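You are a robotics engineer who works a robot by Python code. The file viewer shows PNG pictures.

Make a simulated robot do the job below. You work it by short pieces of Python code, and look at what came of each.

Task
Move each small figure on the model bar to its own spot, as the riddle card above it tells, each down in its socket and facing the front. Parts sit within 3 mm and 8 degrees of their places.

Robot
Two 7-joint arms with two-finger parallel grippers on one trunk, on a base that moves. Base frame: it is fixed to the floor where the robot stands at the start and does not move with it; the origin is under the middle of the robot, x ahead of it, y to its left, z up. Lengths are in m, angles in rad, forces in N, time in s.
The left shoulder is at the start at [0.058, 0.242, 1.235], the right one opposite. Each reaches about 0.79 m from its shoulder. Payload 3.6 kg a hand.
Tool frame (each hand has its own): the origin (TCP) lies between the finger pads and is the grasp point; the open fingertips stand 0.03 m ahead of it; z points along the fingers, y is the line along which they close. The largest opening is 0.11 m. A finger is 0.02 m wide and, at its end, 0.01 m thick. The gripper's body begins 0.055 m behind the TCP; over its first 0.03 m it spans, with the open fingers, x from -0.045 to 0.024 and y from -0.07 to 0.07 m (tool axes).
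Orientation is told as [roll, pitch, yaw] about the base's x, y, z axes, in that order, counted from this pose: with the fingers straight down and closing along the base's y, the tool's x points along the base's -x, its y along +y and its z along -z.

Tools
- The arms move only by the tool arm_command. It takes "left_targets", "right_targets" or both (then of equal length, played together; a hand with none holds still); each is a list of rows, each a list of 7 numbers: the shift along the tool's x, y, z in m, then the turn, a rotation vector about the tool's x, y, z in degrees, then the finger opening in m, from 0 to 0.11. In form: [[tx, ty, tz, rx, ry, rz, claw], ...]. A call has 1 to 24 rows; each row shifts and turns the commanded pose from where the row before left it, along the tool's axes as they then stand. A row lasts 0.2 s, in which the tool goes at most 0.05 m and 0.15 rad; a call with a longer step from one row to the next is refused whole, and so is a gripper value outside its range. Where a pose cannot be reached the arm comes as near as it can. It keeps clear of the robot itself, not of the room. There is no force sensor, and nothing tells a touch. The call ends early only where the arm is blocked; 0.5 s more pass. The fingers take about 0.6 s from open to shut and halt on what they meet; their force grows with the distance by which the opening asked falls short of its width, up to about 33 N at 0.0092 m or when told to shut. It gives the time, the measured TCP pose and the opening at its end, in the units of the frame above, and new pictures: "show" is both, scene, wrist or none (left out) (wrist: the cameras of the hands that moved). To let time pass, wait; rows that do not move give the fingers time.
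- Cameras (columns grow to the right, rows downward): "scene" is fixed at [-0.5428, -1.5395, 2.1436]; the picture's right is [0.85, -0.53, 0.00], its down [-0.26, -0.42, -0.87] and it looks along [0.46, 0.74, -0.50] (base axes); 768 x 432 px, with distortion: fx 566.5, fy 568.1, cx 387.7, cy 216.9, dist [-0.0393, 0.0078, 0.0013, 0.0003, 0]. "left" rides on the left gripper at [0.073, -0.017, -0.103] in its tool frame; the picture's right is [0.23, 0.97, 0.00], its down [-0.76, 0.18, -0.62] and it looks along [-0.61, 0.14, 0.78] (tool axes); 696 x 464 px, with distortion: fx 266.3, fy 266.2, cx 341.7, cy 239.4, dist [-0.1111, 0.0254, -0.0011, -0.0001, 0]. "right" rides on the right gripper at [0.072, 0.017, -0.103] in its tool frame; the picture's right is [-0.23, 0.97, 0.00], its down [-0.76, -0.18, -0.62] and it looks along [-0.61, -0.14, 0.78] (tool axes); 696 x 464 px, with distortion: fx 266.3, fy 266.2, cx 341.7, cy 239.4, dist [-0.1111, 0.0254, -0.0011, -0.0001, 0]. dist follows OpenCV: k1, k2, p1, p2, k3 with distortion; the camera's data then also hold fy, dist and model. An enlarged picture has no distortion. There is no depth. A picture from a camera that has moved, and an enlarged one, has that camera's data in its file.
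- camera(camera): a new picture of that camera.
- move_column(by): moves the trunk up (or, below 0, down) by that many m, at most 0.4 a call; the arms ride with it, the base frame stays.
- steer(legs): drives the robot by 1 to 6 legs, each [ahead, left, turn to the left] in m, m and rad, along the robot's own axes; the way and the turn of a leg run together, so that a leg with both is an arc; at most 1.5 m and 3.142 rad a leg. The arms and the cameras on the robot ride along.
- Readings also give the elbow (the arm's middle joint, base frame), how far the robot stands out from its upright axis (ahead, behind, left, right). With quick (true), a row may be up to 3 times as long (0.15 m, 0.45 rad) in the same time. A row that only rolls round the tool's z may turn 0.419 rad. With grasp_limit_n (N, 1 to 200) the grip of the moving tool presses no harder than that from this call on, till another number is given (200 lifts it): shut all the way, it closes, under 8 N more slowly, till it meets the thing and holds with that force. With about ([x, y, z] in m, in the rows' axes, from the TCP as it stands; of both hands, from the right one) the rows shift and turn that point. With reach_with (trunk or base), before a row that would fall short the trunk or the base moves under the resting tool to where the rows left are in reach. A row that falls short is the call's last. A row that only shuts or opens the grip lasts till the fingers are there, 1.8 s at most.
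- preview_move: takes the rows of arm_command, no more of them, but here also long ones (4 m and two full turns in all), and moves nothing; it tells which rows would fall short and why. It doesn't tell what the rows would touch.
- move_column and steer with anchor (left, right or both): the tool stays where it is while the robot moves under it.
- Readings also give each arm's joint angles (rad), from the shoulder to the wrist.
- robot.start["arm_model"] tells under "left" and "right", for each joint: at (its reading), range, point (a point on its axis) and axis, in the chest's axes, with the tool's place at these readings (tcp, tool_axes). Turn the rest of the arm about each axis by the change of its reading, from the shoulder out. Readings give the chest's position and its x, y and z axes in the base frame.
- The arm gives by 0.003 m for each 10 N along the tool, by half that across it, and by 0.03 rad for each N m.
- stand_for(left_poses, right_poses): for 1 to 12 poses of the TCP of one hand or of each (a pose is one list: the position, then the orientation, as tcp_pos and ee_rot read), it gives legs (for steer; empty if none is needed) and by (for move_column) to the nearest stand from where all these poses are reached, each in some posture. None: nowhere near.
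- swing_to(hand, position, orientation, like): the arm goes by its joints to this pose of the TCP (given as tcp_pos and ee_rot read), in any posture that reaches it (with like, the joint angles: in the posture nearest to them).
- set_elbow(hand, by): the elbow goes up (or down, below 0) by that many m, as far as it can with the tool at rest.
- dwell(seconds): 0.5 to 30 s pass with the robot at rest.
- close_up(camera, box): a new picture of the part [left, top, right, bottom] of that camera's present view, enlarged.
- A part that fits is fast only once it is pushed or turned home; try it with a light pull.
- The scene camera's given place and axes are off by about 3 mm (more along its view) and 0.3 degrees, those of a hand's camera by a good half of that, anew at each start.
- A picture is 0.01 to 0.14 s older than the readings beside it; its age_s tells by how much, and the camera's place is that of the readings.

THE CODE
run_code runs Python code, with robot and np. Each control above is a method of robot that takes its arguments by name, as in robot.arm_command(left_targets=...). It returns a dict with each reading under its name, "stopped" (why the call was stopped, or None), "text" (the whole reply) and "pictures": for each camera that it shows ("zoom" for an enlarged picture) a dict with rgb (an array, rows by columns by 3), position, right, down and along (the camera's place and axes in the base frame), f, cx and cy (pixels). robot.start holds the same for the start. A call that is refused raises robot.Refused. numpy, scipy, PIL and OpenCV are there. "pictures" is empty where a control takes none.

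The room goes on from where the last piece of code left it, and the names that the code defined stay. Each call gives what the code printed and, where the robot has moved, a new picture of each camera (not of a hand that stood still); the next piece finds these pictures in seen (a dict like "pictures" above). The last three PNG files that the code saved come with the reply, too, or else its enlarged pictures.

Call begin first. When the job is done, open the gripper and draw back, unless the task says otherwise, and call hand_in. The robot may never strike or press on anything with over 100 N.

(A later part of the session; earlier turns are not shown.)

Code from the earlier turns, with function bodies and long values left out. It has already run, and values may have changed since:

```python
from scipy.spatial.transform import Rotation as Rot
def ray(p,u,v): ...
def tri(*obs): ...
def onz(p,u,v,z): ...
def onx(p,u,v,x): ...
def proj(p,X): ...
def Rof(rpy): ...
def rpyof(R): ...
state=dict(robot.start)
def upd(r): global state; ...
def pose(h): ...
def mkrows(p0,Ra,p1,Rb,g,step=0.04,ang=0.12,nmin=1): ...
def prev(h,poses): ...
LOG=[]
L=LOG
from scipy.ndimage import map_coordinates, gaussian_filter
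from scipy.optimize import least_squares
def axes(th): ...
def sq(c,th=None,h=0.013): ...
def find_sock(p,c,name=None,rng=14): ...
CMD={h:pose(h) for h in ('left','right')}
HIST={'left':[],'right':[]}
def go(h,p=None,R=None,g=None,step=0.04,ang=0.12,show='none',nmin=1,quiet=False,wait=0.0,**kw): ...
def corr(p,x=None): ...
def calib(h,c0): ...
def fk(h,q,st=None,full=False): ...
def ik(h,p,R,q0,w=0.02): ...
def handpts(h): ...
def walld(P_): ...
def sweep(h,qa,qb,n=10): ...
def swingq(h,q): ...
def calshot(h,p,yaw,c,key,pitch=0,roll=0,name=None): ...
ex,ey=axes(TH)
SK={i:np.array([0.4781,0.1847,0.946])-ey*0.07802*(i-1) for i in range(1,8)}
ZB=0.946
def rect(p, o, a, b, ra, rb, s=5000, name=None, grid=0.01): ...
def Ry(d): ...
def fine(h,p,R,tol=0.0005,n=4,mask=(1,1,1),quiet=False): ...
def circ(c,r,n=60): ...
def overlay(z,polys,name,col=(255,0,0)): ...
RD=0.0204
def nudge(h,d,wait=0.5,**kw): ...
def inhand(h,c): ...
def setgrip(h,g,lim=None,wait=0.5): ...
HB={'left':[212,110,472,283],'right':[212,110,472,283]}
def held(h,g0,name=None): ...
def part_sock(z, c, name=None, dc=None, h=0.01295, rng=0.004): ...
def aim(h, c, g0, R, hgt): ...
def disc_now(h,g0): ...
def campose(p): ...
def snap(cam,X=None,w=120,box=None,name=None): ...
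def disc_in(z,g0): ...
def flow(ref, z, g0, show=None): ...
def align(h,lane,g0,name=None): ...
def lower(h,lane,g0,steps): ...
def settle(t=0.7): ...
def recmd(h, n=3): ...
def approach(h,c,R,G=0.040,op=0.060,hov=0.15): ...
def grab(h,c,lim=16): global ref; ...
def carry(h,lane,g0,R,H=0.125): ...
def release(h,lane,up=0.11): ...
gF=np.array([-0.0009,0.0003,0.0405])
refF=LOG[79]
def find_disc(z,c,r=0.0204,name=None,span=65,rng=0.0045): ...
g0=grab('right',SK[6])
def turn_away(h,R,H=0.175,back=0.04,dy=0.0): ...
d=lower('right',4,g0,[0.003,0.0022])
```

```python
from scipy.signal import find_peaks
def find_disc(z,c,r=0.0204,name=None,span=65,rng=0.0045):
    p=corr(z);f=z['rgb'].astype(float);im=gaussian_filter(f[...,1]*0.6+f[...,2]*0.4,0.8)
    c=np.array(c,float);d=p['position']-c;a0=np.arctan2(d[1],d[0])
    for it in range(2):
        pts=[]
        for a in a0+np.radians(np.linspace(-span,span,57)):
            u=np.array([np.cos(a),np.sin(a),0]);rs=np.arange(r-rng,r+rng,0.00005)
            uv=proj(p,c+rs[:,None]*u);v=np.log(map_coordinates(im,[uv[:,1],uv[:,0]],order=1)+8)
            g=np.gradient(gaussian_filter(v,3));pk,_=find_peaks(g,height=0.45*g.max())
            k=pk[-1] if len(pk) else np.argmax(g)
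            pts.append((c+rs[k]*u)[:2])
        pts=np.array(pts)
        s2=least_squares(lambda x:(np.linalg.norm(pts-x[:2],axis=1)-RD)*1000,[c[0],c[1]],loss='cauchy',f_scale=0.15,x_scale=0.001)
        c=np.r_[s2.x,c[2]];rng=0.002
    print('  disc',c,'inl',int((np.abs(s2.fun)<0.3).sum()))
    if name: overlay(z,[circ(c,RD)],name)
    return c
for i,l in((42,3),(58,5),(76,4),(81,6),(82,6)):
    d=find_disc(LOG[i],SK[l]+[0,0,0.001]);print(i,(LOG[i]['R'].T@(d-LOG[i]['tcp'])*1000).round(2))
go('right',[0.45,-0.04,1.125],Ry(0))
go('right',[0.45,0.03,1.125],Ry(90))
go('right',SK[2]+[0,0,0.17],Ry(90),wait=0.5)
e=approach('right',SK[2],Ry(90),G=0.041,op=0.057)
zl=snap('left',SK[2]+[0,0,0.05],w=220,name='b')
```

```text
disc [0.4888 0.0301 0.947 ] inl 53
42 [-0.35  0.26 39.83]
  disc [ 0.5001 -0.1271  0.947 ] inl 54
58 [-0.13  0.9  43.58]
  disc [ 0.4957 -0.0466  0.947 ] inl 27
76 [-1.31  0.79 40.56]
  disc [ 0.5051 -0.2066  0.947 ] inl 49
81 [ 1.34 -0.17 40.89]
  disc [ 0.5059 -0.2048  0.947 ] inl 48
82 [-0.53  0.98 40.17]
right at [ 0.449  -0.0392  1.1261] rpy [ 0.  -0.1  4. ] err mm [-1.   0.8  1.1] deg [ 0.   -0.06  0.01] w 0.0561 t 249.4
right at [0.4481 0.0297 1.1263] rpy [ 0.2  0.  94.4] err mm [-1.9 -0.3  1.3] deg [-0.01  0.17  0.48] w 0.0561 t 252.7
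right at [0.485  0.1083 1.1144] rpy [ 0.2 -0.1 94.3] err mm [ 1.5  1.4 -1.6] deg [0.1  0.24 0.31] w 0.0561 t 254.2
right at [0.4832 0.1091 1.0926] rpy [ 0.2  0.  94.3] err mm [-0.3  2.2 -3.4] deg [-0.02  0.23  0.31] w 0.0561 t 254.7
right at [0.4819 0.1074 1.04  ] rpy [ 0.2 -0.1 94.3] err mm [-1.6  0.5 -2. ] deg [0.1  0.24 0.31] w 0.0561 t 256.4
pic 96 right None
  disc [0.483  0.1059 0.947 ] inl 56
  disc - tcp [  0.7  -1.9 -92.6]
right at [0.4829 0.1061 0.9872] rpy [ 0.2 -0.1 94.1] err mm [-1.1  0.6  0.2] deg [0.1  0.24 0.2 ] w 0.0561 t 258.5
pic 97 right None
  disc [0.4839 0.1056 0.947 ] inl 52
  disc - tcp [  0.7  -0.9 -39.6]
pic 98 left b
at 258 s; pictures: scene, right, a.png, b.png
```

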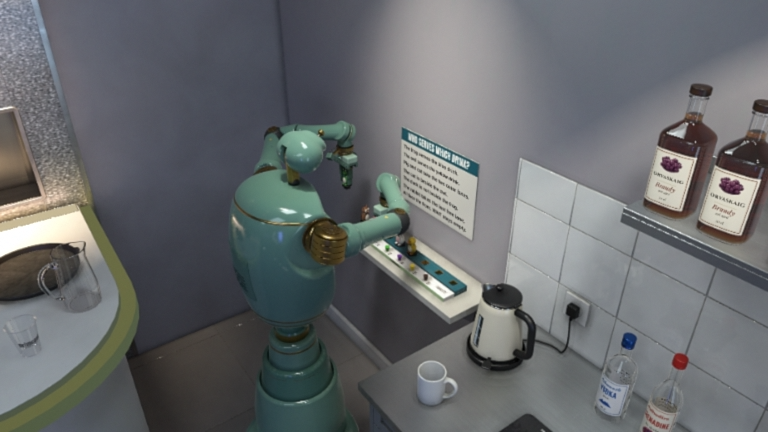

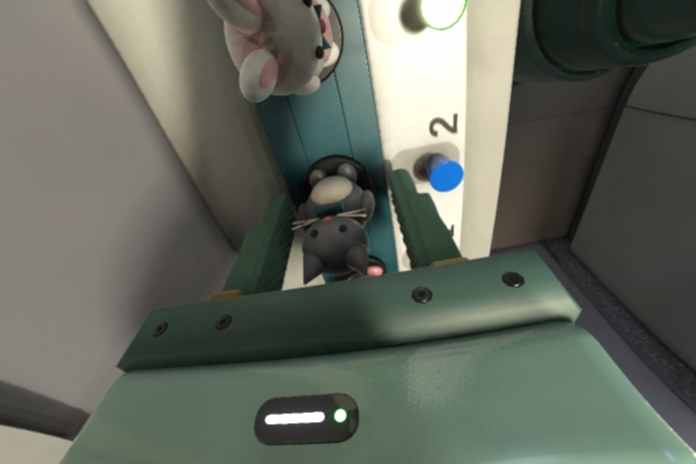

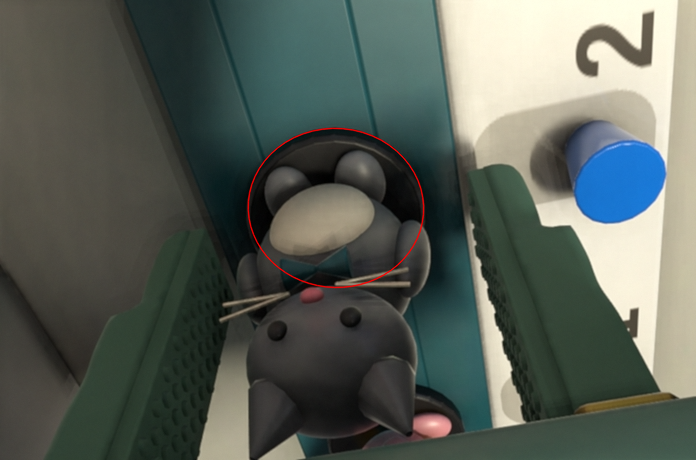

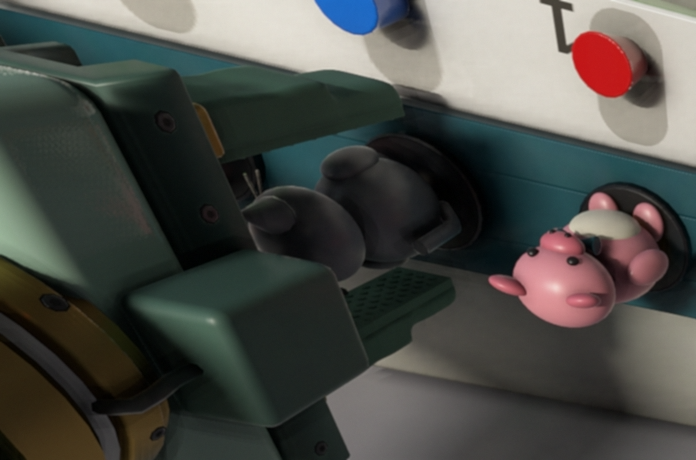

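```python
nudge('right',[0.0013,-0.0004,0])
g0=grab('right',SK[2])
```

```text
right at [0.4845 0.1057 0.9884] rpy [ 0.2 -0.1 94.3] err mm [-0.8  0.6  1.4] deg [0.1  0.24 0.31] w 0.0561 t 259.5
right width 0.0483 at [0.4846 0.1058 0.988 ] cmd-meas [ 0.7 -0.7 -1. ]
right width 0.0391 at [0.4847 0.1059 0.9885] cmd-meas [ 0.6 -0.8 -1.5]
pic 99 right None
  disc [0.4831 0.1054 0.947 ] inl 49
  g0 mm [ 0.17  0.97 41.64]
pic 100 right None
  figure shift px [('feet', 0, -1, 0.99), ('belly', 0, -1, 0.99), ('face', 1, 3, 0.98)]
right at [0.4841 0.1064 1.0172] rpy [ 0.3  0.1 94.3] err mm [-1.2  1.3  0.2] deg [-0.08  0.34  0.37] w 0.0391 t 265.5
pic 101 right None
  figure shift px [('feet', 0, -1, 0.98), ('belly', 0, -1, 0.98), ('face', 1, 3, 0.96)]
at 265 s; pictures: scene, right, a.png, b.png
```

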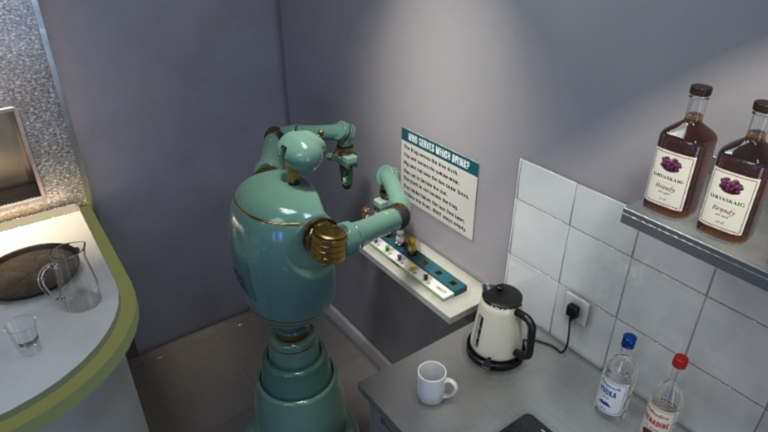

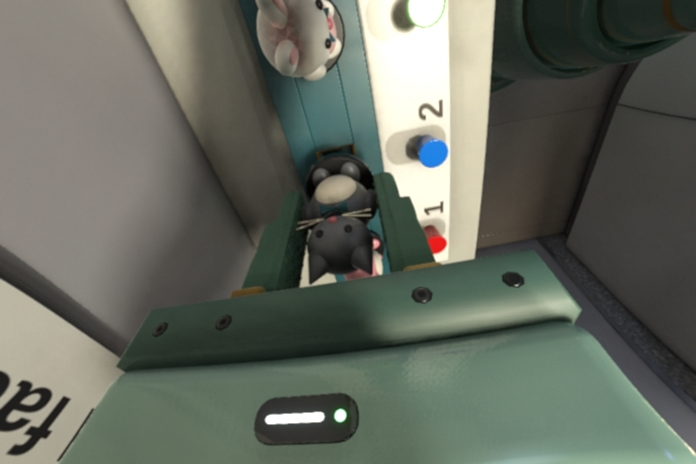

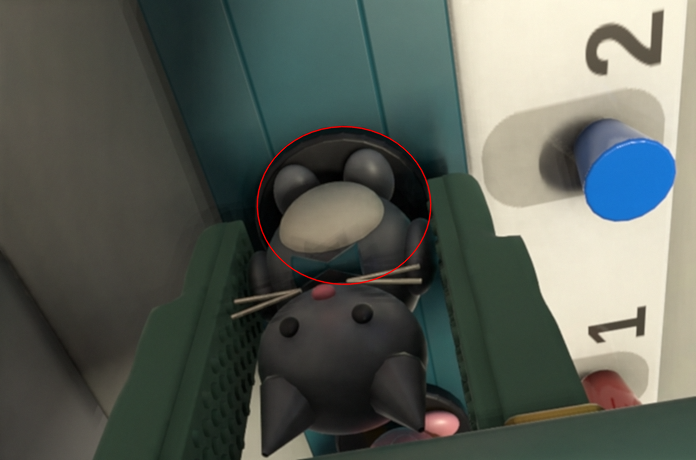

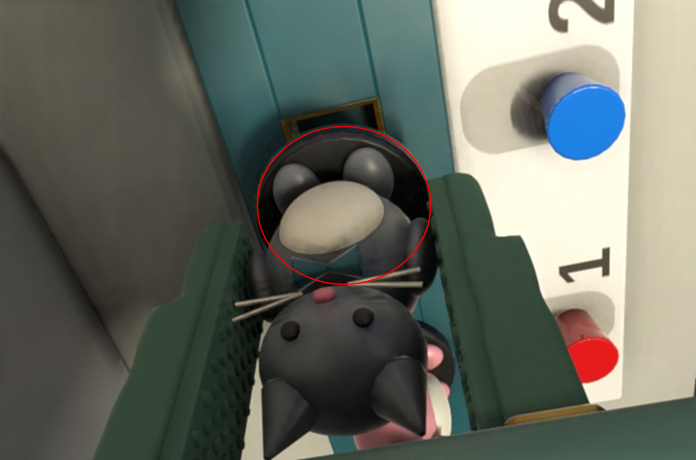

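```python
g0=g0+np.array([0.0004,0,0])
turn_away('right',Ry(0),H=0.18,dy=-0.20)
e=carry('right',6,g0,Ry(0),H=0.13)
```

```text
right at [0.4833 0.1075 1.1285] rpy [ 0.3  0.1 94.3] err mm [-2.   2.4  2.5] deg [-0.08  0.34  0.37] w 0.0391 t 267.0
right at [0.4425 0.1046 1.1261] rpy [ 0.3  0.  94.2] err mm [-2.9  2.2  0.1] deg [-0.02  0.34  0.25] w 0.0391 t 267.8
right at [ 0.4582 -0.0954  1.1271] rpy [-0.1  0.2  4.5] err mm [-0.9  1.8  1.1] deg [-0.13  0.22  0.53] w 0.0391 t 271.4
right at [ 0.4587 -0.0952  1.1206] rpy [0.  0.2 4.6] err mm [-0.4  2.   2. ] deg [-0.02  0.23  0.64] w 0.0391 t 272.0
right at [ 0.506  -0.2038  1.1199] rpy [0.  0.2 4.5] err mm [0.5 1.6 1.3] deg [-0.02  0.23  0.59] w 0.0391 t 273.8
pic 102 right None
  edges {'f': (np.float64(-0.6), 47), 'b': (np.float64(0.75), 47), 'l': (np.float64(-0.7), 47), 'r': (np.float64(0.7), 47)}
  socket [ 0.5056 -0.2051  0.946 ] shift [ 0.72 -0.65  0.  ] 
  socket - disc [   0.5   -2.5 -131.6]
right at [ 0.5059 -0.2049  1.0296] rpy [0.  0.2 4.5] err mm [0.4 0.5 1. ] deg [-0.02  0.23  0.59] w 0.0391 t 276.2
pic 103 right None
  edges {'f': (np.float64(-0.65), 47), 'l': (np.float64(0.2), 21), 'r': (np.float64(-0.5), 12)}
  socket [ 0.5055 -0.2041  0.946 ] shift [0.62 0.39 0.  ] 
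  socket - disc mm [  0.31   0.1  -42.09]
  figure shift px [('feet', -1, 0, 0.92), ('belly', -1, 0, 0.94), ('face', 0, 4, 0.77)]
right at [ 0.5073 -0.2038  1.0187] rpy [0.  0.2 4.5] err mm [1.5 1.5 1.1] deg [-0.02  0.23  0.59] w 0.0391 t 277.8
pic 104 right None
  edges {'f': (np.float64(-0.6), 40), 'l': (np.float64(0.4), 13), 'r': (np.float64(-0.65), 8)}
  socket [ 0.5055 -0.2039  0.946 ] shift [0.56 0.56 0.  ] 
  socket - disc mm [ -0.7   -0.99 -31.11]
  figure shift px [('feet', -1, 0, 0.92), ('belly', -1, 0, 0.94), ('face', 1, 3, 0.76)]
at 278 s; pictures: scene, right, a.png, b.png
```

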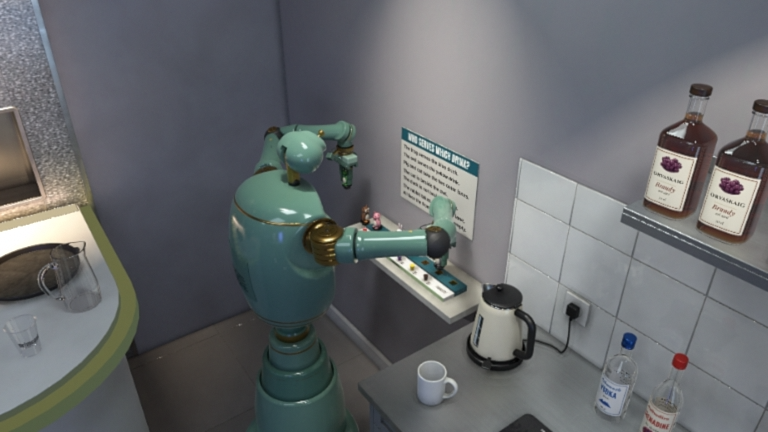

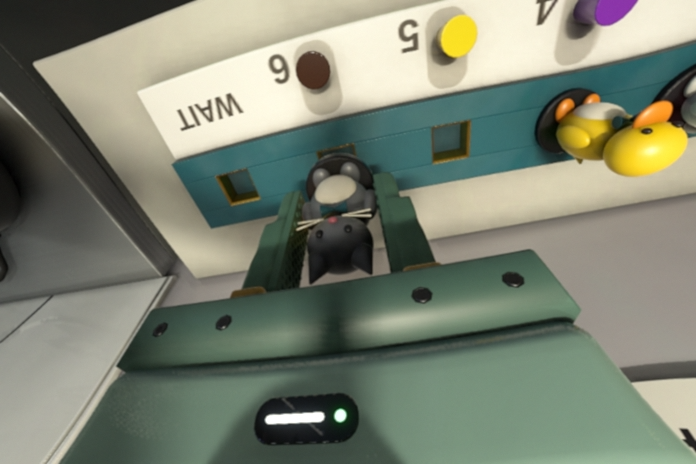

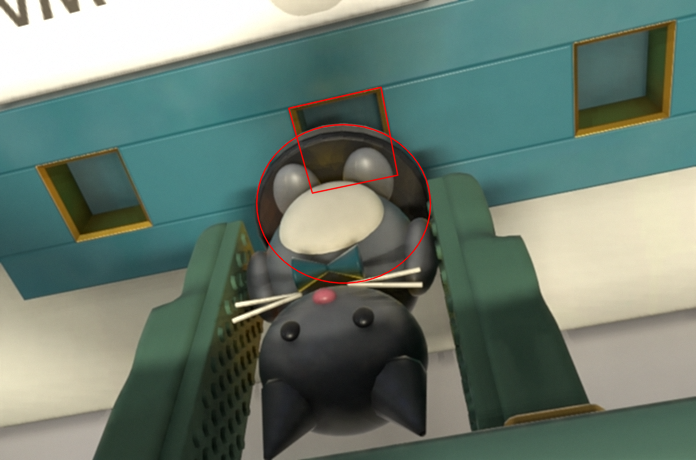

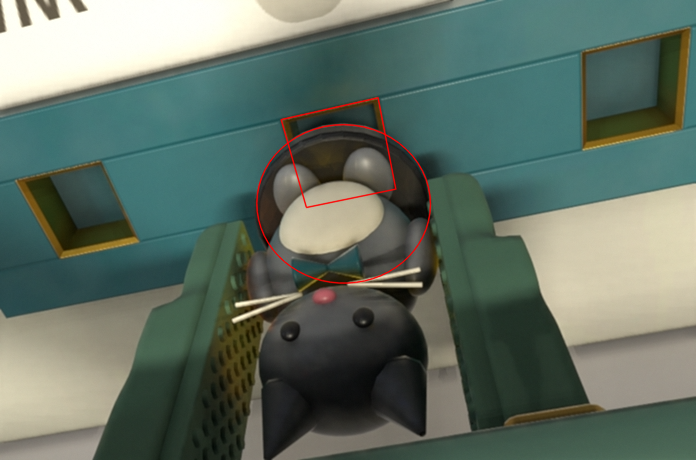

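```python
ref=LOG[104]
go('right',CMD['right'][0]+[e[0]*0.7,e[1]*0.7,-0.004],Ry(-0.3),wait=0.6)
e=align('right',6,g0,'b')
if np.abs(e[:2]).max()<0.0013:
    nudge('right',[e[0]*0.5,e[1]*0.5,-0.004],step=0.004,wait=0.5)
    d=lower('right',6,g0,[0.005,0.005,0.005,0.004])
```

```text
right at [ 0.5059 -0.2047  1.0148] rpy [0.1 0.1 4. ] err mm [0.5 1.3 1.2] deg [0.05 0.12 0.31] w 0.0391 t 279.0
pic 105 right None
  edges {'f': (np.float64(-0.8), 20), 'l': (np.float64(0.2), 8), 'r': (np.float64(-0.6), 3)}
  socket [ 0.5057 -0.204   0.946 ] shift [0.77 0.45 0.  ] 
  socket - disc mm [  0.38  -0.5  -26.15]
  figure shift px [('feet', 0, 0, 1.0), ('belly', 0, 0, 1.0), ('face', 0, 0, 1.0)]
right at [ 0.5064 -0.2054  1.0105] rpy [0.1 0.1 4. ] err mm [0.8 0.8 0.9] deg [0.05 0.12 0.31] w 0.0391 t 280.3
pic 106 right None
  disc above seat mm [ 0.   0.5 15.5] lag [-0.7  1.6 -0.3] w 0.0391
  figure shift px [('feet', 0, 0, 1.0), ('belly', 0, 0, 1.0), ('face', 0, 0, 1.0)]
pic 107 right None
  disc above seat mm [-0.4 -0.2 10.6] lag [-0.   1.5  0.7] w 0.0391
  figure shift px [('feet', 0, 0, 1.0), ('belly', 0, 0, 1.0), ('face', 0, 0, 1.0)]
pic 108 right None
  disc above seat mm [ 1.4 -0.3  5. ] lag [ 1.4  0.6 -1.1] w 0.0391
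  figure shift px [('feet', 0, 0, 0.99), ('belly', 0, 0, 0.99), ('face', 0, 0, 0.99)]
pic 109 right None
  disc above seat mm [ 0.5 -0.3  0.5] lag [ 1.   0.4 -0.6] w 0.0391
  figure shift px [('feet', 0, 0, 0.99), ('belly', 0, 0, 0.99), ('face', 0, 0, 0.99)]
at 285 s; pictures: scene, right, b.png, a.png
```

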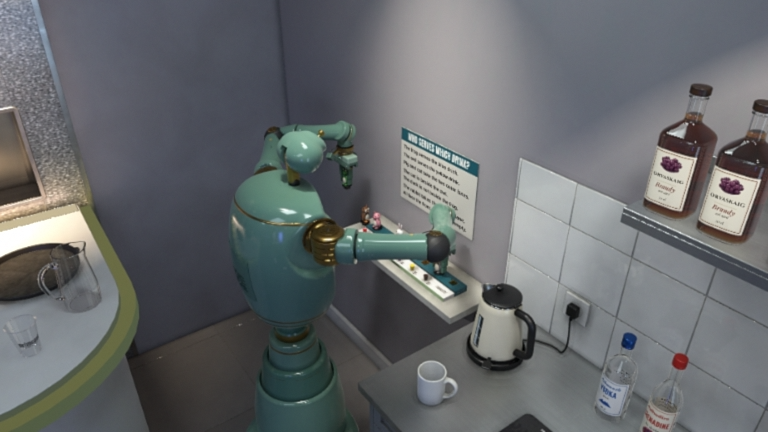

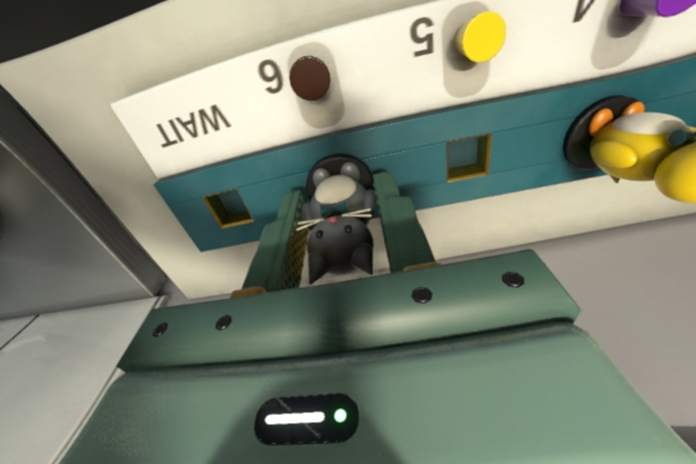

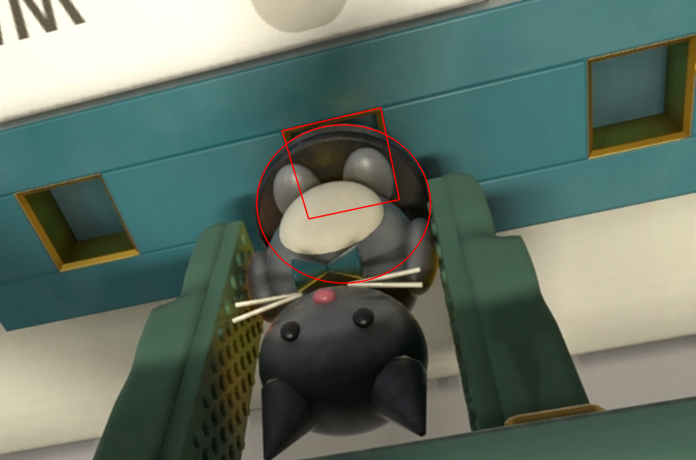

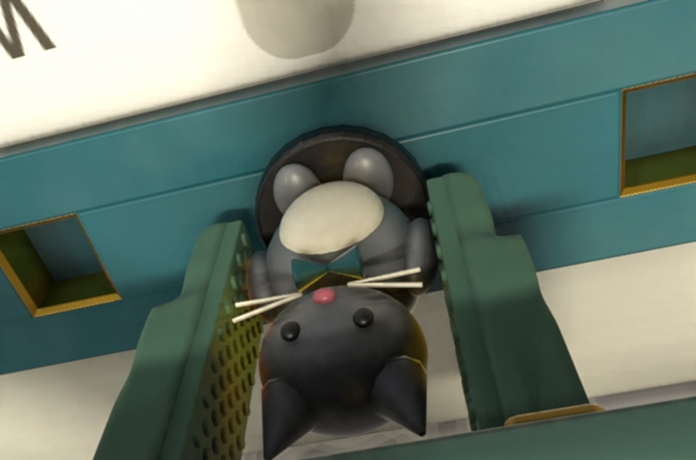

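```python
d=lower('right',6,g0,[0.0025])
assert d[2]<0.0015
release('right',6,up=0.125)
go('right',[0.44,-0.33,1.16],Ry(0))
ref=refF;g0=gF
go('left',[0.46,0.20,ZB+0.18],Ry(0),step=0.03,wait=0.5)
z=snap('left',box=HB['left']);flow(refF,z,g0)
e=carry('left',2,g0,Ry(0),H=0.13)
```

```text
pic 110 right None
  disc above seat mm [ 0.5 -1.  -1. ] lag [0.7 0.3 0.6] w 0.0391
  figure shift px [('feet', 0, 1, 0.99), ('belly', 0, 1, 0.99), ('face', -1, -3, 0.97)]
right width 0.0563 at [ 0.5066 -0.2046  0.9876] cmd-meas [-1.  -1.6  0.5]
pic 111 right None
  disc [ 0.5051 -0.2045  0.947 ] inl 57
right at [ 0.5065 -0.2031  1.1144] rpy [0. 0. 4.] err mm [0.9 3.1 1.3] deg [0.   0.   0.31] w 0.0563 t 289.9
pic 112 right None
  disc [ 0.5049 -0.2043  0.947 ] inl 55
right at [ 0.4405 -0.3285  1.1605] rpy [ 0.2 -0.1  4. ] err mm [0.5 1.5 0.5] deg [ 0.18 -0.1   0.07] w 0.0563 t 291.1
left at [0.4591 0.1992 1.1254] rpy [-0.2 -0.1  4. ] err mm [-0.9 -0.8 -0.6] deg [-0.17 -0.07  0.07] w 0.0393 t 293.0
pic 113 left None
  figure shift px [('feet', 0, 0, 0.99), ('belly', 0, 0, 0.99), ('face', -1, 0, 0.95)]
left at [0.4601 0.1992 1.1175] rpy [-0.2 -0.1  4. ] err mm [ 0.1 -0.8  0. ] deg [-0.17 -0.07  0.07] w 0.0393 t 293.7
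left at [0.484  0.1089 1.1186] rpy [-0.2 -0.1  4. ] err mm [1.4 2.4 1.1] deg [-0.17 -0.07  0.07] w 0.0393 t 295.6
pic 114 left None
  edges {'f': (np.float64(0.2), 47), 'b': (np.float64(0.0), 47), 'l': (np.float64(0.3), 47), 'r': (np.float64(-0.3), 47)}
  socket [0.4833 0.1072 0.946 ] shift [-0.12  0.29  0.  ] 
  socket - disc [  -0.6   -2.  -131.5]
left at [0.4817 0.105  1.0292] rpy [-0.2 -0.1  4. ] err mm [-0.9 -1.5  1.7] deg [-0.17 -0.07  0.07] w 0.0393 t 297.9
pic 115 left None
  edges {'f': (np.float64(0.15), 47), 'l': (np.float64(0.8), 11), 'r': (np.float64(-0.95), 22)}
  socket [0.4833 0.1077 0.946 ] shift [-0.21  0.86  0.  ] 
  socket - disc mm [  0.54   0.25 -42.9 ]
  figure shift px [('feet', 1, -1, 0.95), ('belly', 2, -1, 0.95), ('face', 0, 0, 0.92)]
left at [0.4824 0.1072 1.015 ] rpy [-0.1 -0.1  4. ] err mm [-0.7  0.4 -0.6] deg [-0.11 -0.07  0.07] w 0.0393 t 299.4
pic 116 left None
  edges {'f': (np.float64(0.9), 28), 'l': (np.float64(0.3), 3), 'r': (np.float64(-0.6), 9)}
  socket [0.4825 0.1073 0.946 ] shift [-0.93  0.39  0.  ] 
  socket - disc mm [ -0.52   0.61 -27.65]
  figure shift px [('feet', 1, -1, 0.95), ('belly', 2, -1, 0.95), ('face', 0, 0, 0.9)]
at 299 s; pictures: scene, right, left, c.png, a.png, b.png
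```

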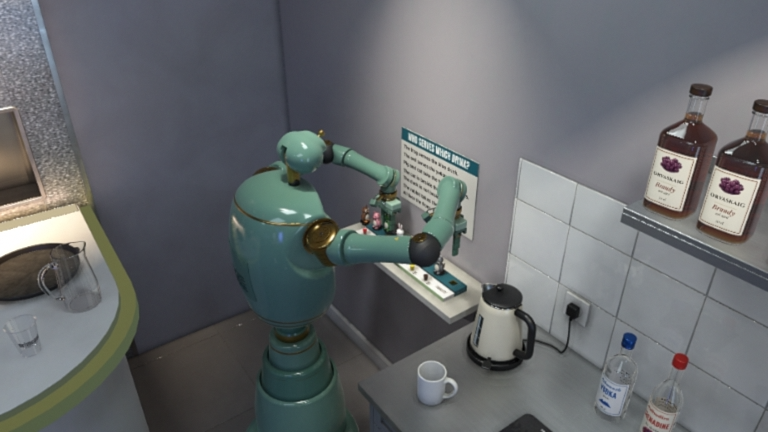

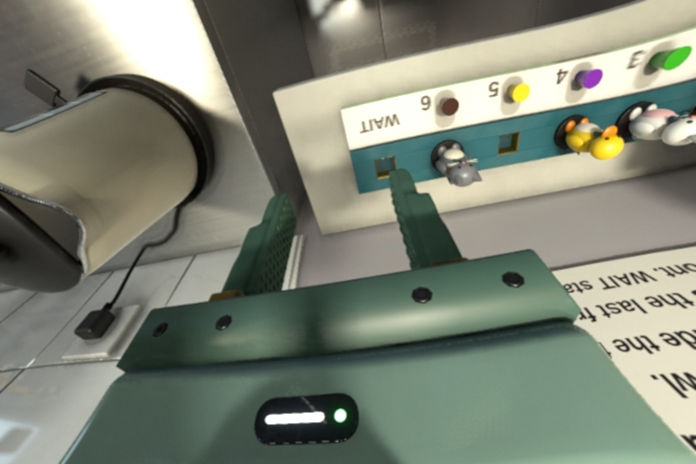

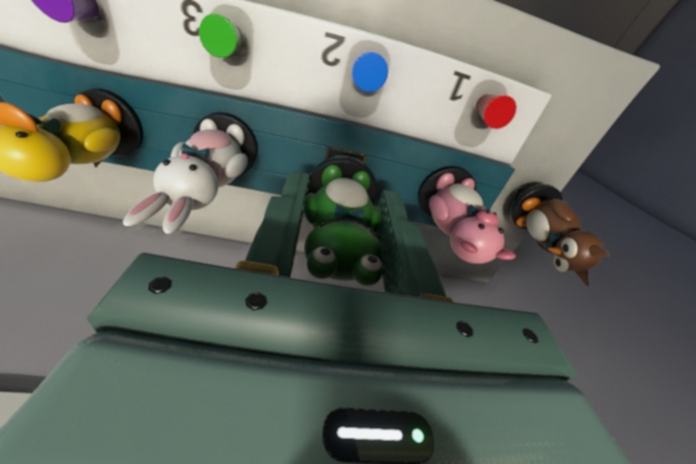

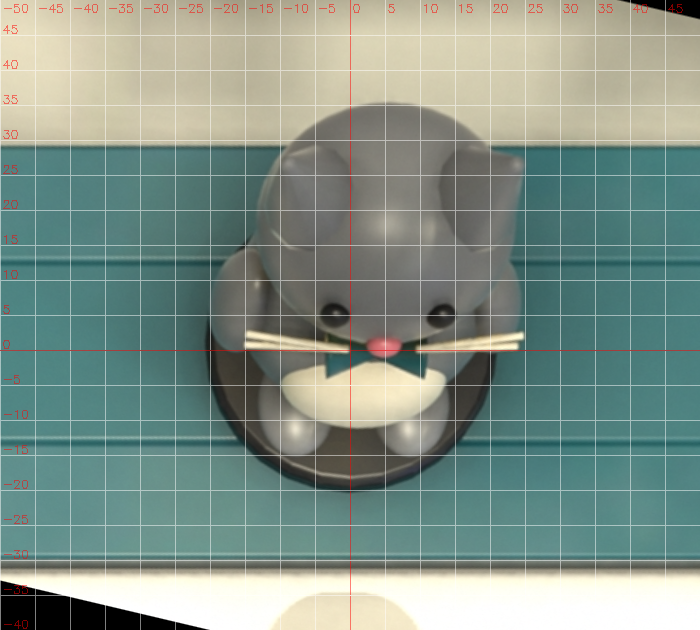

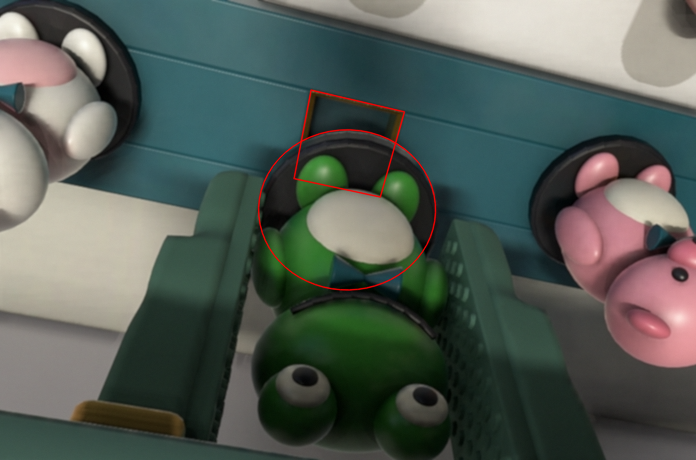

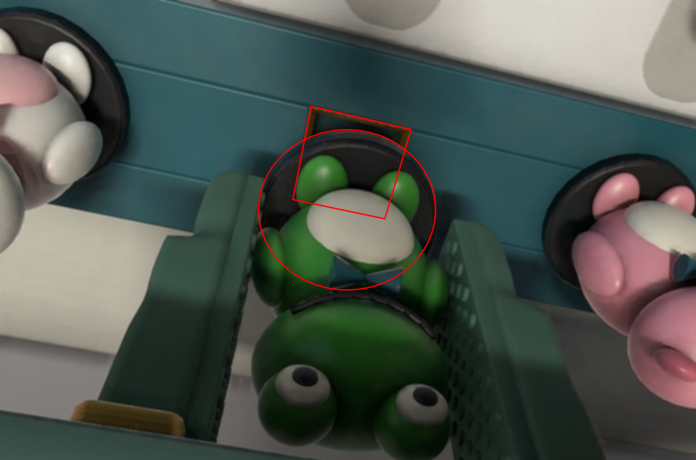

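```python
ref=LOG[116]
nudge('left',[-0.0002,0.0003,-0.005],step=0.003)
d=lower('left',2,g0,[0.005,0.005,0.005,0.004])
```

```text
left at [0.4824 0.1069 1.0106] rpy [-0.2 -0.1  4. ] err mm [-0.5 -0.2 -0. ] deg [-0.17 -0.07  0.07] w 0.0393 t 300.6
pic 117 left None
  disc above seat mm [-0.6  0.2 17.3] lag [-0.9 -0.3 -0.7] w 0.0393
  figure shift px [('feet', 0, 0, 1.0), ('belly', 0, 0, 1.0), ('face', 0, 0, 0.99)]
pic 118 left None
  disc above seat mm [-0.2  1.2 13.4] lag [-0.3  0.5  0.1] w 0.0393
  figure shift px [('feet', 0, 0, 1.0), ('belly', 0, 0, 1.0), ('face', 0, 0, 0.99)]
pic 119 left None
  disc above seat mm [-0.4 -0.4  8.7] lag [-0.5 -0.3  0.5] w 0.0393
  figure shift px [('feet', 0, 0, 1.0), ('belly', 0, 0, 1.0), ('face', 0, 1, 0.98)]
pic 120 left None
  disc above seat mm [ 0.5 -1.1  3.2] lag [ 0.4 -0.7 -0.3] w 0.0393
  figure shift px [('feet', 0, 0, 0.99), ('belly', 0, 0, 0.99), ('face', -1, 2, 0.97)]
at 305 s; pictures: scene, left, a.png
```

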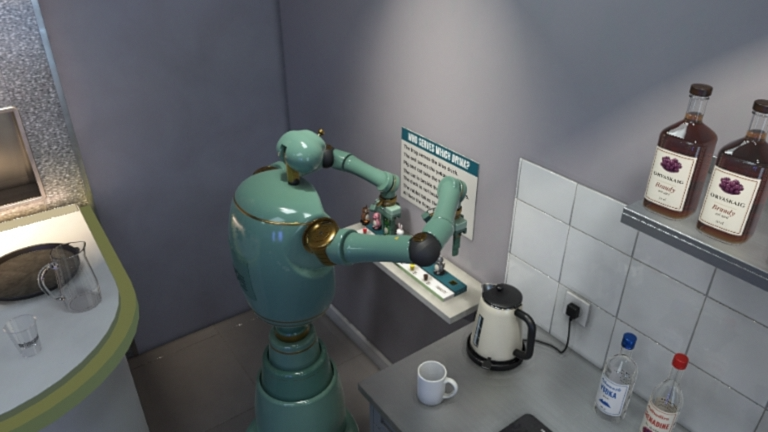

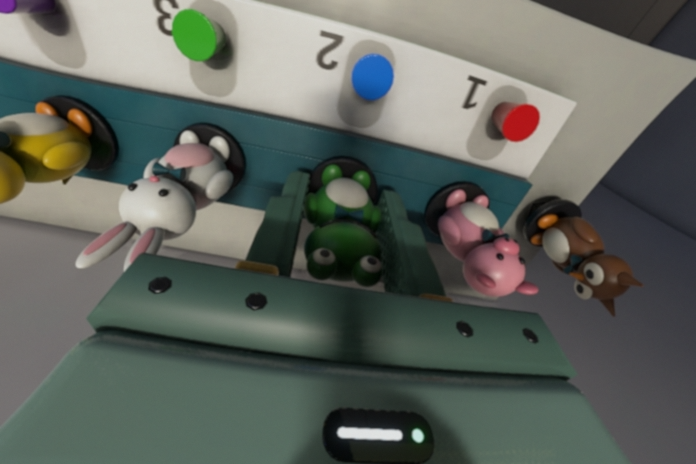

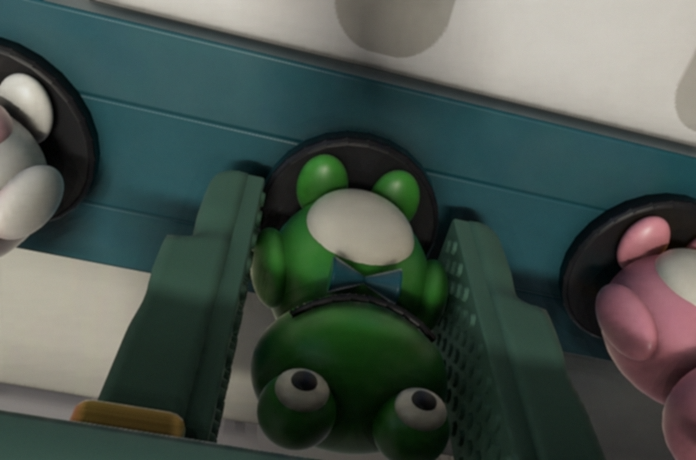

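```python
d=lower('left',2,g0,[0.0025,0.002])
assert d[2]<0.0015
release('left',2,up=0.125)
OW=np.array([0.470,0.269,0.94])
go('left',[0.50,0.28,1.10],Ry(0),wait=0.7)
o1=snap('left',OW+[0,0,0.03],w=150,name='a')
go('left',[0.46,0.22,1.10],Ry(60),wait=0.7)
o2=snap('left',OW+[0,0,0.03],w=150,name='b')
print(state['text'])
```

```text
pic 121 left None
  disc above seat mm [-1.1  1.1  1. ] lag [-1.   0.3 -1.1] w 0.0393
  figure shift px [('feet', 0, 0, 0.99), ('belly', 0, 0, 0.99), ('face', -1, 2, 0.97)]
pic 122 left None
  disc above seat mm [ 0.3 -0.1  0. ] lag [-1.1 -0.2  0.5] w 0.0393
  figure shift px [('feet', 0, 0, 0.99), ('belly', 0, 0, 0.99), ('face', 0, 2, 0.97)]
left width 0.0564 at [0.4833 0.1066 0.9876] cmd-meas [-0.4  0.5 -0.5]
pic 123 left None
  disc [0.4842 0.1062 0.947 ] inl 56
left at [0.4822 0.1081 1.1111] rpy [-0.1 -0.1  4. ] err mm [-0.7  1.  -1. ] deg [-0.11 -0.07  0.07] w 0.0564 t 311.2
pic 124 left None
  disc [0.4832 0.1084 0.947 ] inl 56
left at [0.5004 0.2761 1.0991] rpy [-0.1 -0.2  4. ] err mm [ 0.4 -3.9 -0.9] deg [-0.1  -0.18  0.07] w 0.0564 t 313.4
pic 125 left a
left at [0.4602 0.2209 1.1008] rpy [-0.1  0.3 64.1] err mm [0.2 0.9 0.8] deg [-0.28  0.07  0.17] w 0.0564 t 316.3
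pic 126 left b
clock: 316.3
left_tcp_pos: [0.4602, 0.2209, 1.1008]
left_ee_rot: [-0.001, 0.005, 1.119]
left_width: 0.0564
left_joint angles: [2.093, 0.803, -1.913, 1.862, 2.375, -1.749, 2.653]
left_elbow: [0.2823, 0.4487, 1.3174]
right_tcp_pos: [0.4407, -0.3285, 1.1605]
right_ee_rot: [-0.001, 0.001, 0.07]
right_width: 0.0563
right_joint angles: [2.162, 1.08, -1.801, 1.843, 2.562, -2.107, 1.408]
right_elbow: [0.2175, -0.5028, 1.3059]
trunk travel left (down, up): [-0.35, 0.413]
robot x, y, heading: [-0.0013, -0.0006, -0.005]
stands out: [0.521, 0.27, 0.52, 0.574]
chest position: [0.04, 0.001, 1.233]
chest axes: [[0.994, 0.0, -0.1093], [0.0, 1.0, 0.0], [0.1093, 0.0, 0.994]]
at 316 s; pictures: scene, left, c.png, a.png, b.png
```

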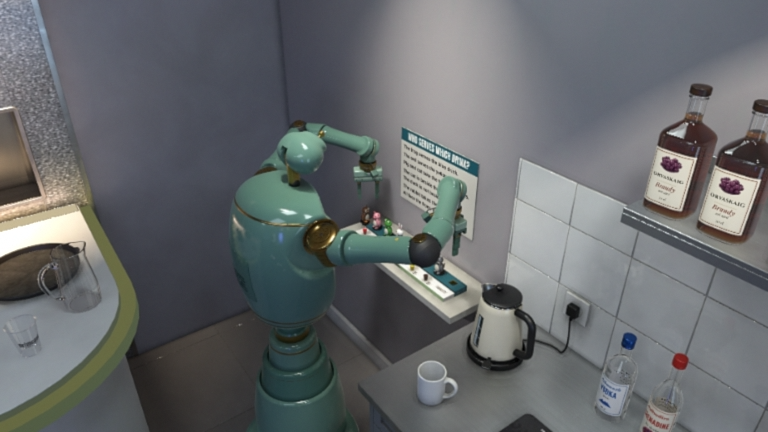

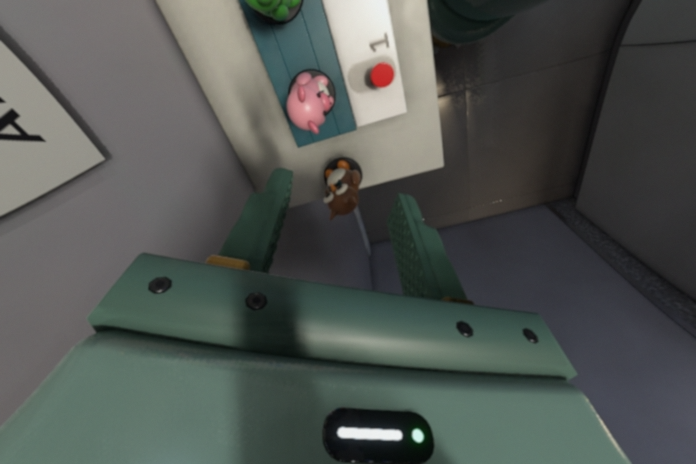

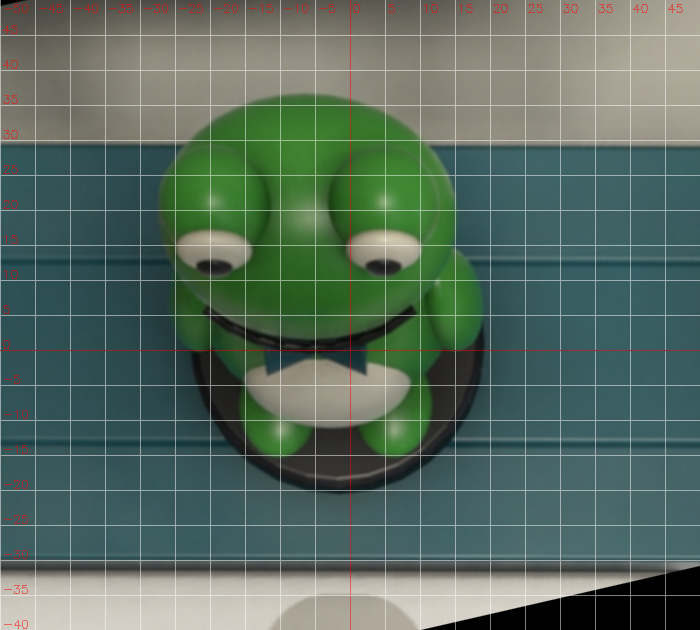

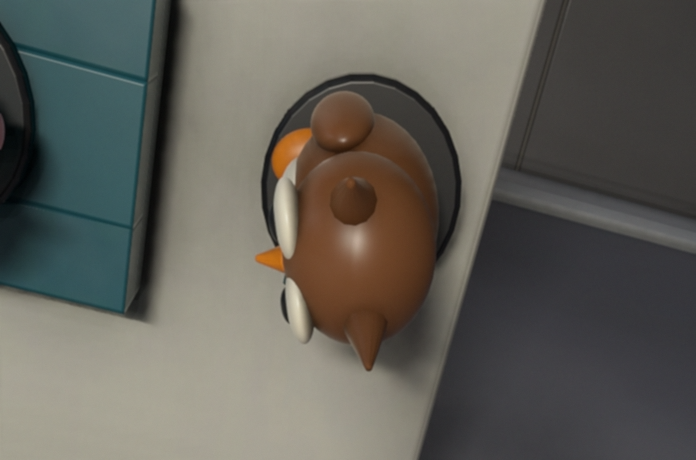

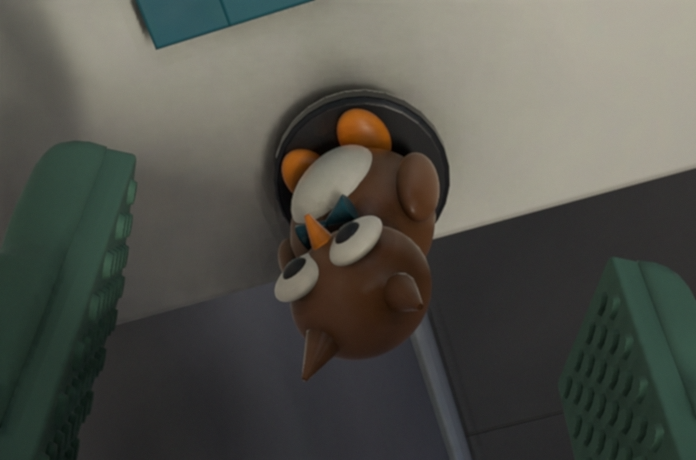

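```python
C=corr
e1,r1_=tri((C(o1),352,184),(C(o2),423,308),(C(LOG[7]),567,311))
e2,r2_=tri((C(o1),369,370),(C(o2),304,380),(C(LOG[7]),517,459))
bk,r3_=tri((C(o1),256,259),(C(o2),307,214),(C(LOG[7]),341,330))
print(e1,r1_,e2,r2_,bk,r3_)
for zt in [(e1[2]+e2[2])/2]:
    for p,a,b in((o1,(352,184),(369,370)),(o2,(423,308),(304,380)),(LOG[7],(567,311),(517,459))):
        A=onz(C(p),*a,zt);B=onz(C(p),*b,zt);v=B-A;print(np.degrees(np.arctan2(v[1],v[0])),np.linalg.norm(v),(A+B)/2)
m=(e1+e2)/2;print('mid',m,'beak dir',np.degrees(np.arctan2(*(bk-m)[1::-1])))
for zz in (0.939,0.941,0.943,0.945):
    print(zz);find_disc(o1,[m[0],m[1],zz]);find_disc(o2,[m[0],m[1],zz]);find_disc(LOG[7],[m[0],m[1],zz],span=50)
print('shelf',tri((C(L[1]),440,438),(C(LOG[2]),0,0))[0] if False else '')
```

```text
[0.4566 0.2649 1.0093] [0.19, 1.07, 0.94] [0.4819 0.2758 1.009 ] [0.32, 0.98, 0.8] [0.4765 0.2534 0.9843] [0.34, 1.01, 0.89]
23.16858879071773 0.027244780393300236 [0.4692 0.2701 1.0091]
22.57477907945312 0.027784025867986336 [0.469  0.2715 1.0091]
22.909745983102233 0.027096913010322052 [0.4696 0.2693 1.0091]
mid [0.4693 0.2703 1.0091] beak dir -67.0306508467438
0.939
  disc [0.4674 0.2703 0.939 ] inl 57
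  disc [0.4699 0.267  0.939 ] inl 39
  disc [0.4688 0.2698 0.939 ] inl 23
0.941
  disc [0.4673 0.2703 0.941 ] inl 57
  disc [0.4697 0.2663 0.941 ] inl 41
  disc [0.4643 0.2696 0.941 ] inl 21
0.943
  disc [0.4672 0.2702 0.943 ] inl 57
  disc [0.4681 0.2687 0.943 ] inl 29
  disc [0.4647 0.2683 0.943 ] inl 21
0.945
  disc [0.4671 0.2702 0.945 ] inl 57
  disc [0.4672 0.2675 0.945 ] inl 31
  disc [0.4652 0.267  0.945 ] inl 20
shelf
at 316 s; pictures: none, as the robot has not moved
```

```python
go('left',[0.44,0.24,1.16],Ry(30))
go('left',[0.38,0.33,1.17],Ry(0),wait=0.5)
b0=np.array(state['robot x, y, heading'])
r=upd(robot.steer(legs=[[0,0.18,0]]));settle(0.8)
b1=np.array(state['robot x, y, heading']);print(b0,b1)
def ride(b0,b1):
    dR=Rot.from_euler('z',b1[2]-b0[2]).as_matrix()
    for h in CMD:
        p,R=CMD[h];CMD[h]=(dR@(p-np.r_[b0[:2],0])+np.r_[b1[:2],0],dR@R)
        print(h,CMD[h][0],pose(h)[0],np.degrees(rpyof(CMD[h][1])),np.degrees(state[h+'_ee_rot']))
ride(b0,b1)
print(r['text'])
RO=Rof([0,0,np.radians(112.9)]);OW=np.array([0.468,0.270,0.935])
prev('right',[([0.44,0.05,1.14],RO),(OW+[0,0,0.18],RO),(OW+[0,0,0.04],RO)])
```

```text
left at [0.44   0.2414 1.1585] rpy [-0.2  0.2 33.9] err mm [ 0.   1.4 -1.5] deg [-0.24  0.05 -0.08] w 0.0564 t 317.8
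left at [0.3784 0.3303 1.1732] rpy [0.  0.  3.8] err mm [-1.6  0.3  3.2] deg [ 0.    0.   -0.16] w 0.0564 t 319.7
[-0.0013 -0.0006 -0.005 ] [ 0.002   0.1829 -0.    ]
left [0.3816 0.5154 1.17  ] [0.3793 0.5091 1.171 ] [0.     0.     4.2265] [0.     0.     3.7815]
right [ 0.4449 -0.1443  1.16  ] [ 0.4405 -0.1504  1.1608] [0.     0.     4.2265] [0.0573 0.1146 3.9534]
clock: 321.2
left_tcp_pos: [0.3776, 0.5121, 1.1705]
left_ee_rot: [-0.005, 0.0, 0.066]
left_width: 0.0564
left_joint angles: [2.213, 1.229, -1.738, 2.077, 2.679, -2.218, 1.721]
left_elbow: [0.1758, 0.705, 1.2923]
right_tcp_pos: [0.4405, -0.1472, 1.1605]
right_ee_rot: [-0.005, 0.003, 0.066]
right_width: 0.0563
right_joint angles: [2.164, 1.08, -1.801, 1.845, 2.564, -2.11, 1.408]
right_elbow: [0.2144, -0.3238, 1.3058]
trunk travel left (down, up): [-0.347, 0.416]
robot x, y, heading: [0.002, 0.1834, -0.0]
stands out: [0.493, 0.27, 0.597, 0.571]
chest position: [0.0401, 0.1827, 1.2333]
chest axes: [[0.994, -0.0017, -0.1092], [0.0014, 1.0, -0.0026], [0.1092, 0.0025, 0.994]]
every row is in reach
at 322 s; pictures: scene, right, left
```

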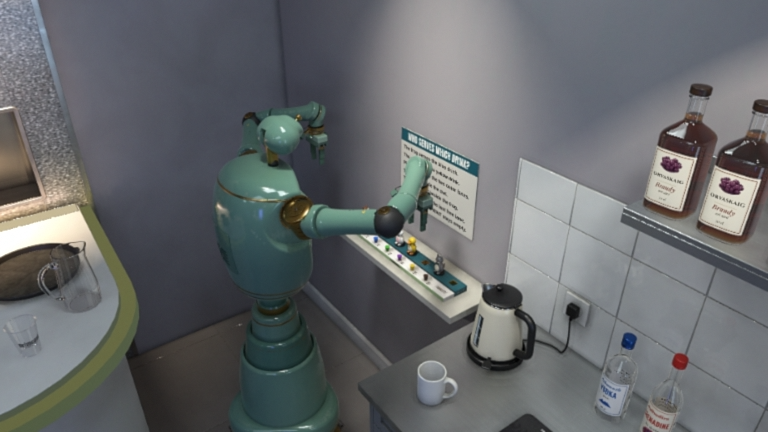

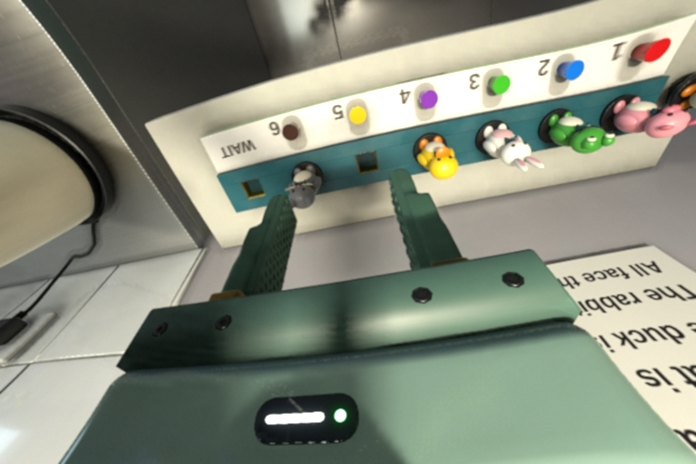

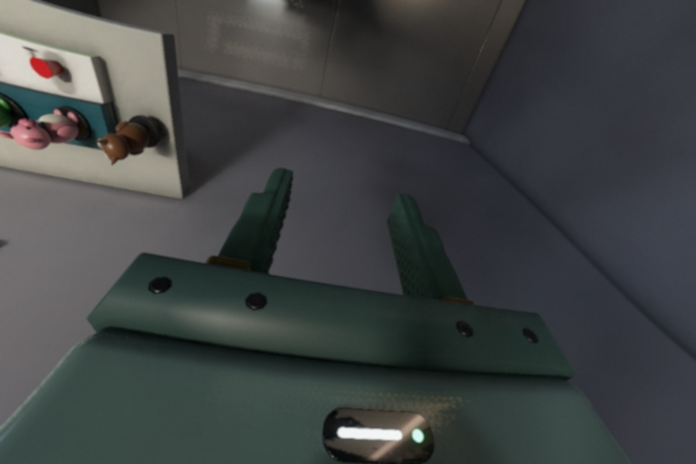

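```python
for h in CMD: CMD[h]=pose(h);HIST[h]=[]
go('right',SK[5]+[0,0,0.16],Ry(0),wait=0.6)
z=snap('right',SK[5],w=116);c5=part_sock(z,SK[5])
go('right',[0.44,0.0,1.13],Ry(50),wait=0.5)
go('right',[0.44,0.15,1.13],RO,wait=0.5)
go('right',OW+[0,0,0.17],RO,wait=0.6)
recmd('right',4)
go('right',OW+[0,0,0.125],RO,step=0.02,wait=0.7)
o3=snap('right',OW+[0,0,0.025],w=150,name='a')
d=find_disc(o3,OW+[0,0,0.001],name='b');print((d-o3['tcp'])*1000)
print(state['text'])
```

```text
right at [ 0.4982 -0.1259  1.1056] rpy [-0.1  0.2  3.9] err mm [-1.3  0.7 -0.4] deg [-0.07  0.17 -0.04] w 0.0563 t 323.7
pic 127 right None
  edges {'f': (np.float64(-1.05), 47), 'b': (np.float64(0.9), 47), 'l': (np.float64(0.05), 47), 'r': (np.float64(-0.25), 47)}
  socket [ 0.5005 -0.1264  0.946 ] shift [0.96 0.22 0.  ] 
right at [0.4406 0.0031 1.1274] rpy [-0.3  0.3 53.7] err mm [ 0.6  3.1 -2.6] deg [-0.4  -0.06 -0.2 ] w 0.0563 t 326.2
right at [0.4384 0.1497 1.1277] rpy [  0.    0.3 112.8] err mm [-1.6 -0.3 -2.3] deg [-0.26 -0.11 -0.08] w 0.0563 t 328.9
right at [0.4686 0.2673 1.1048] rpy [  0.2   0.3 112.9] err mm [ 0.6 -2.7 -0.2] deg [-0.33  0.05 -0.03] w 0.0563 t 330.7
recmd right [-0.4359  0.2106 -1.375 ] [-0.266   0.0102 -0.088 ]
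right at [0.4677 0.2696 1.0599] rpy [ -0.2   0.  112.8] err mm [-0.3 -0.4 -0.1] deg [ 0.09 -0.21 -0.08] w 0.0563 t 332.4
pic 128 right a
  disc [0.4687 0.2704 0.936 ] inl 37
[   0.9524    0.0501 -123.6797]
clock: 332.4
left_tcp_pos: [0.3794, 0.5094, 1.1708]
left_ee_rot: [-0.002, 0.0, 0.066]
left_width: 0.0564
left_joint angles: [2.222, 1.227, -1.74, 2.075, 2.69, -2.227, 1.728]
left_elbow: [0.1764, 0.7055, 1.2939]
right_tcp_pos: [0.4677, 0.2696, 1.0599]
right_ee_rot: [-0.004, 0.0, 1.969]
right_width: 0.0563
right_joint angles: [1.641, -0.105, -1.438, 1.22, 2.185, -2.075, 0.051]
right_elbow: [0.3677, -0.0014, 1.2207]
trunk travel left (down, up): [-0.347, 0.416]
robot x, y, heading: [0.0021, 0.1778, 0.001]
stands out: [0.529, 0.27, 0.594, 0.3]
chest position: [0.0408, 0.1803, 1.2313]
chest axes: [[0.9938, -0.0014, -0.111], [0.0014, 1.0, -0.0002], [0.111, 0.0001, 0.9938]]
at 332 s; pictures: scene, right, a.png, b.png
```

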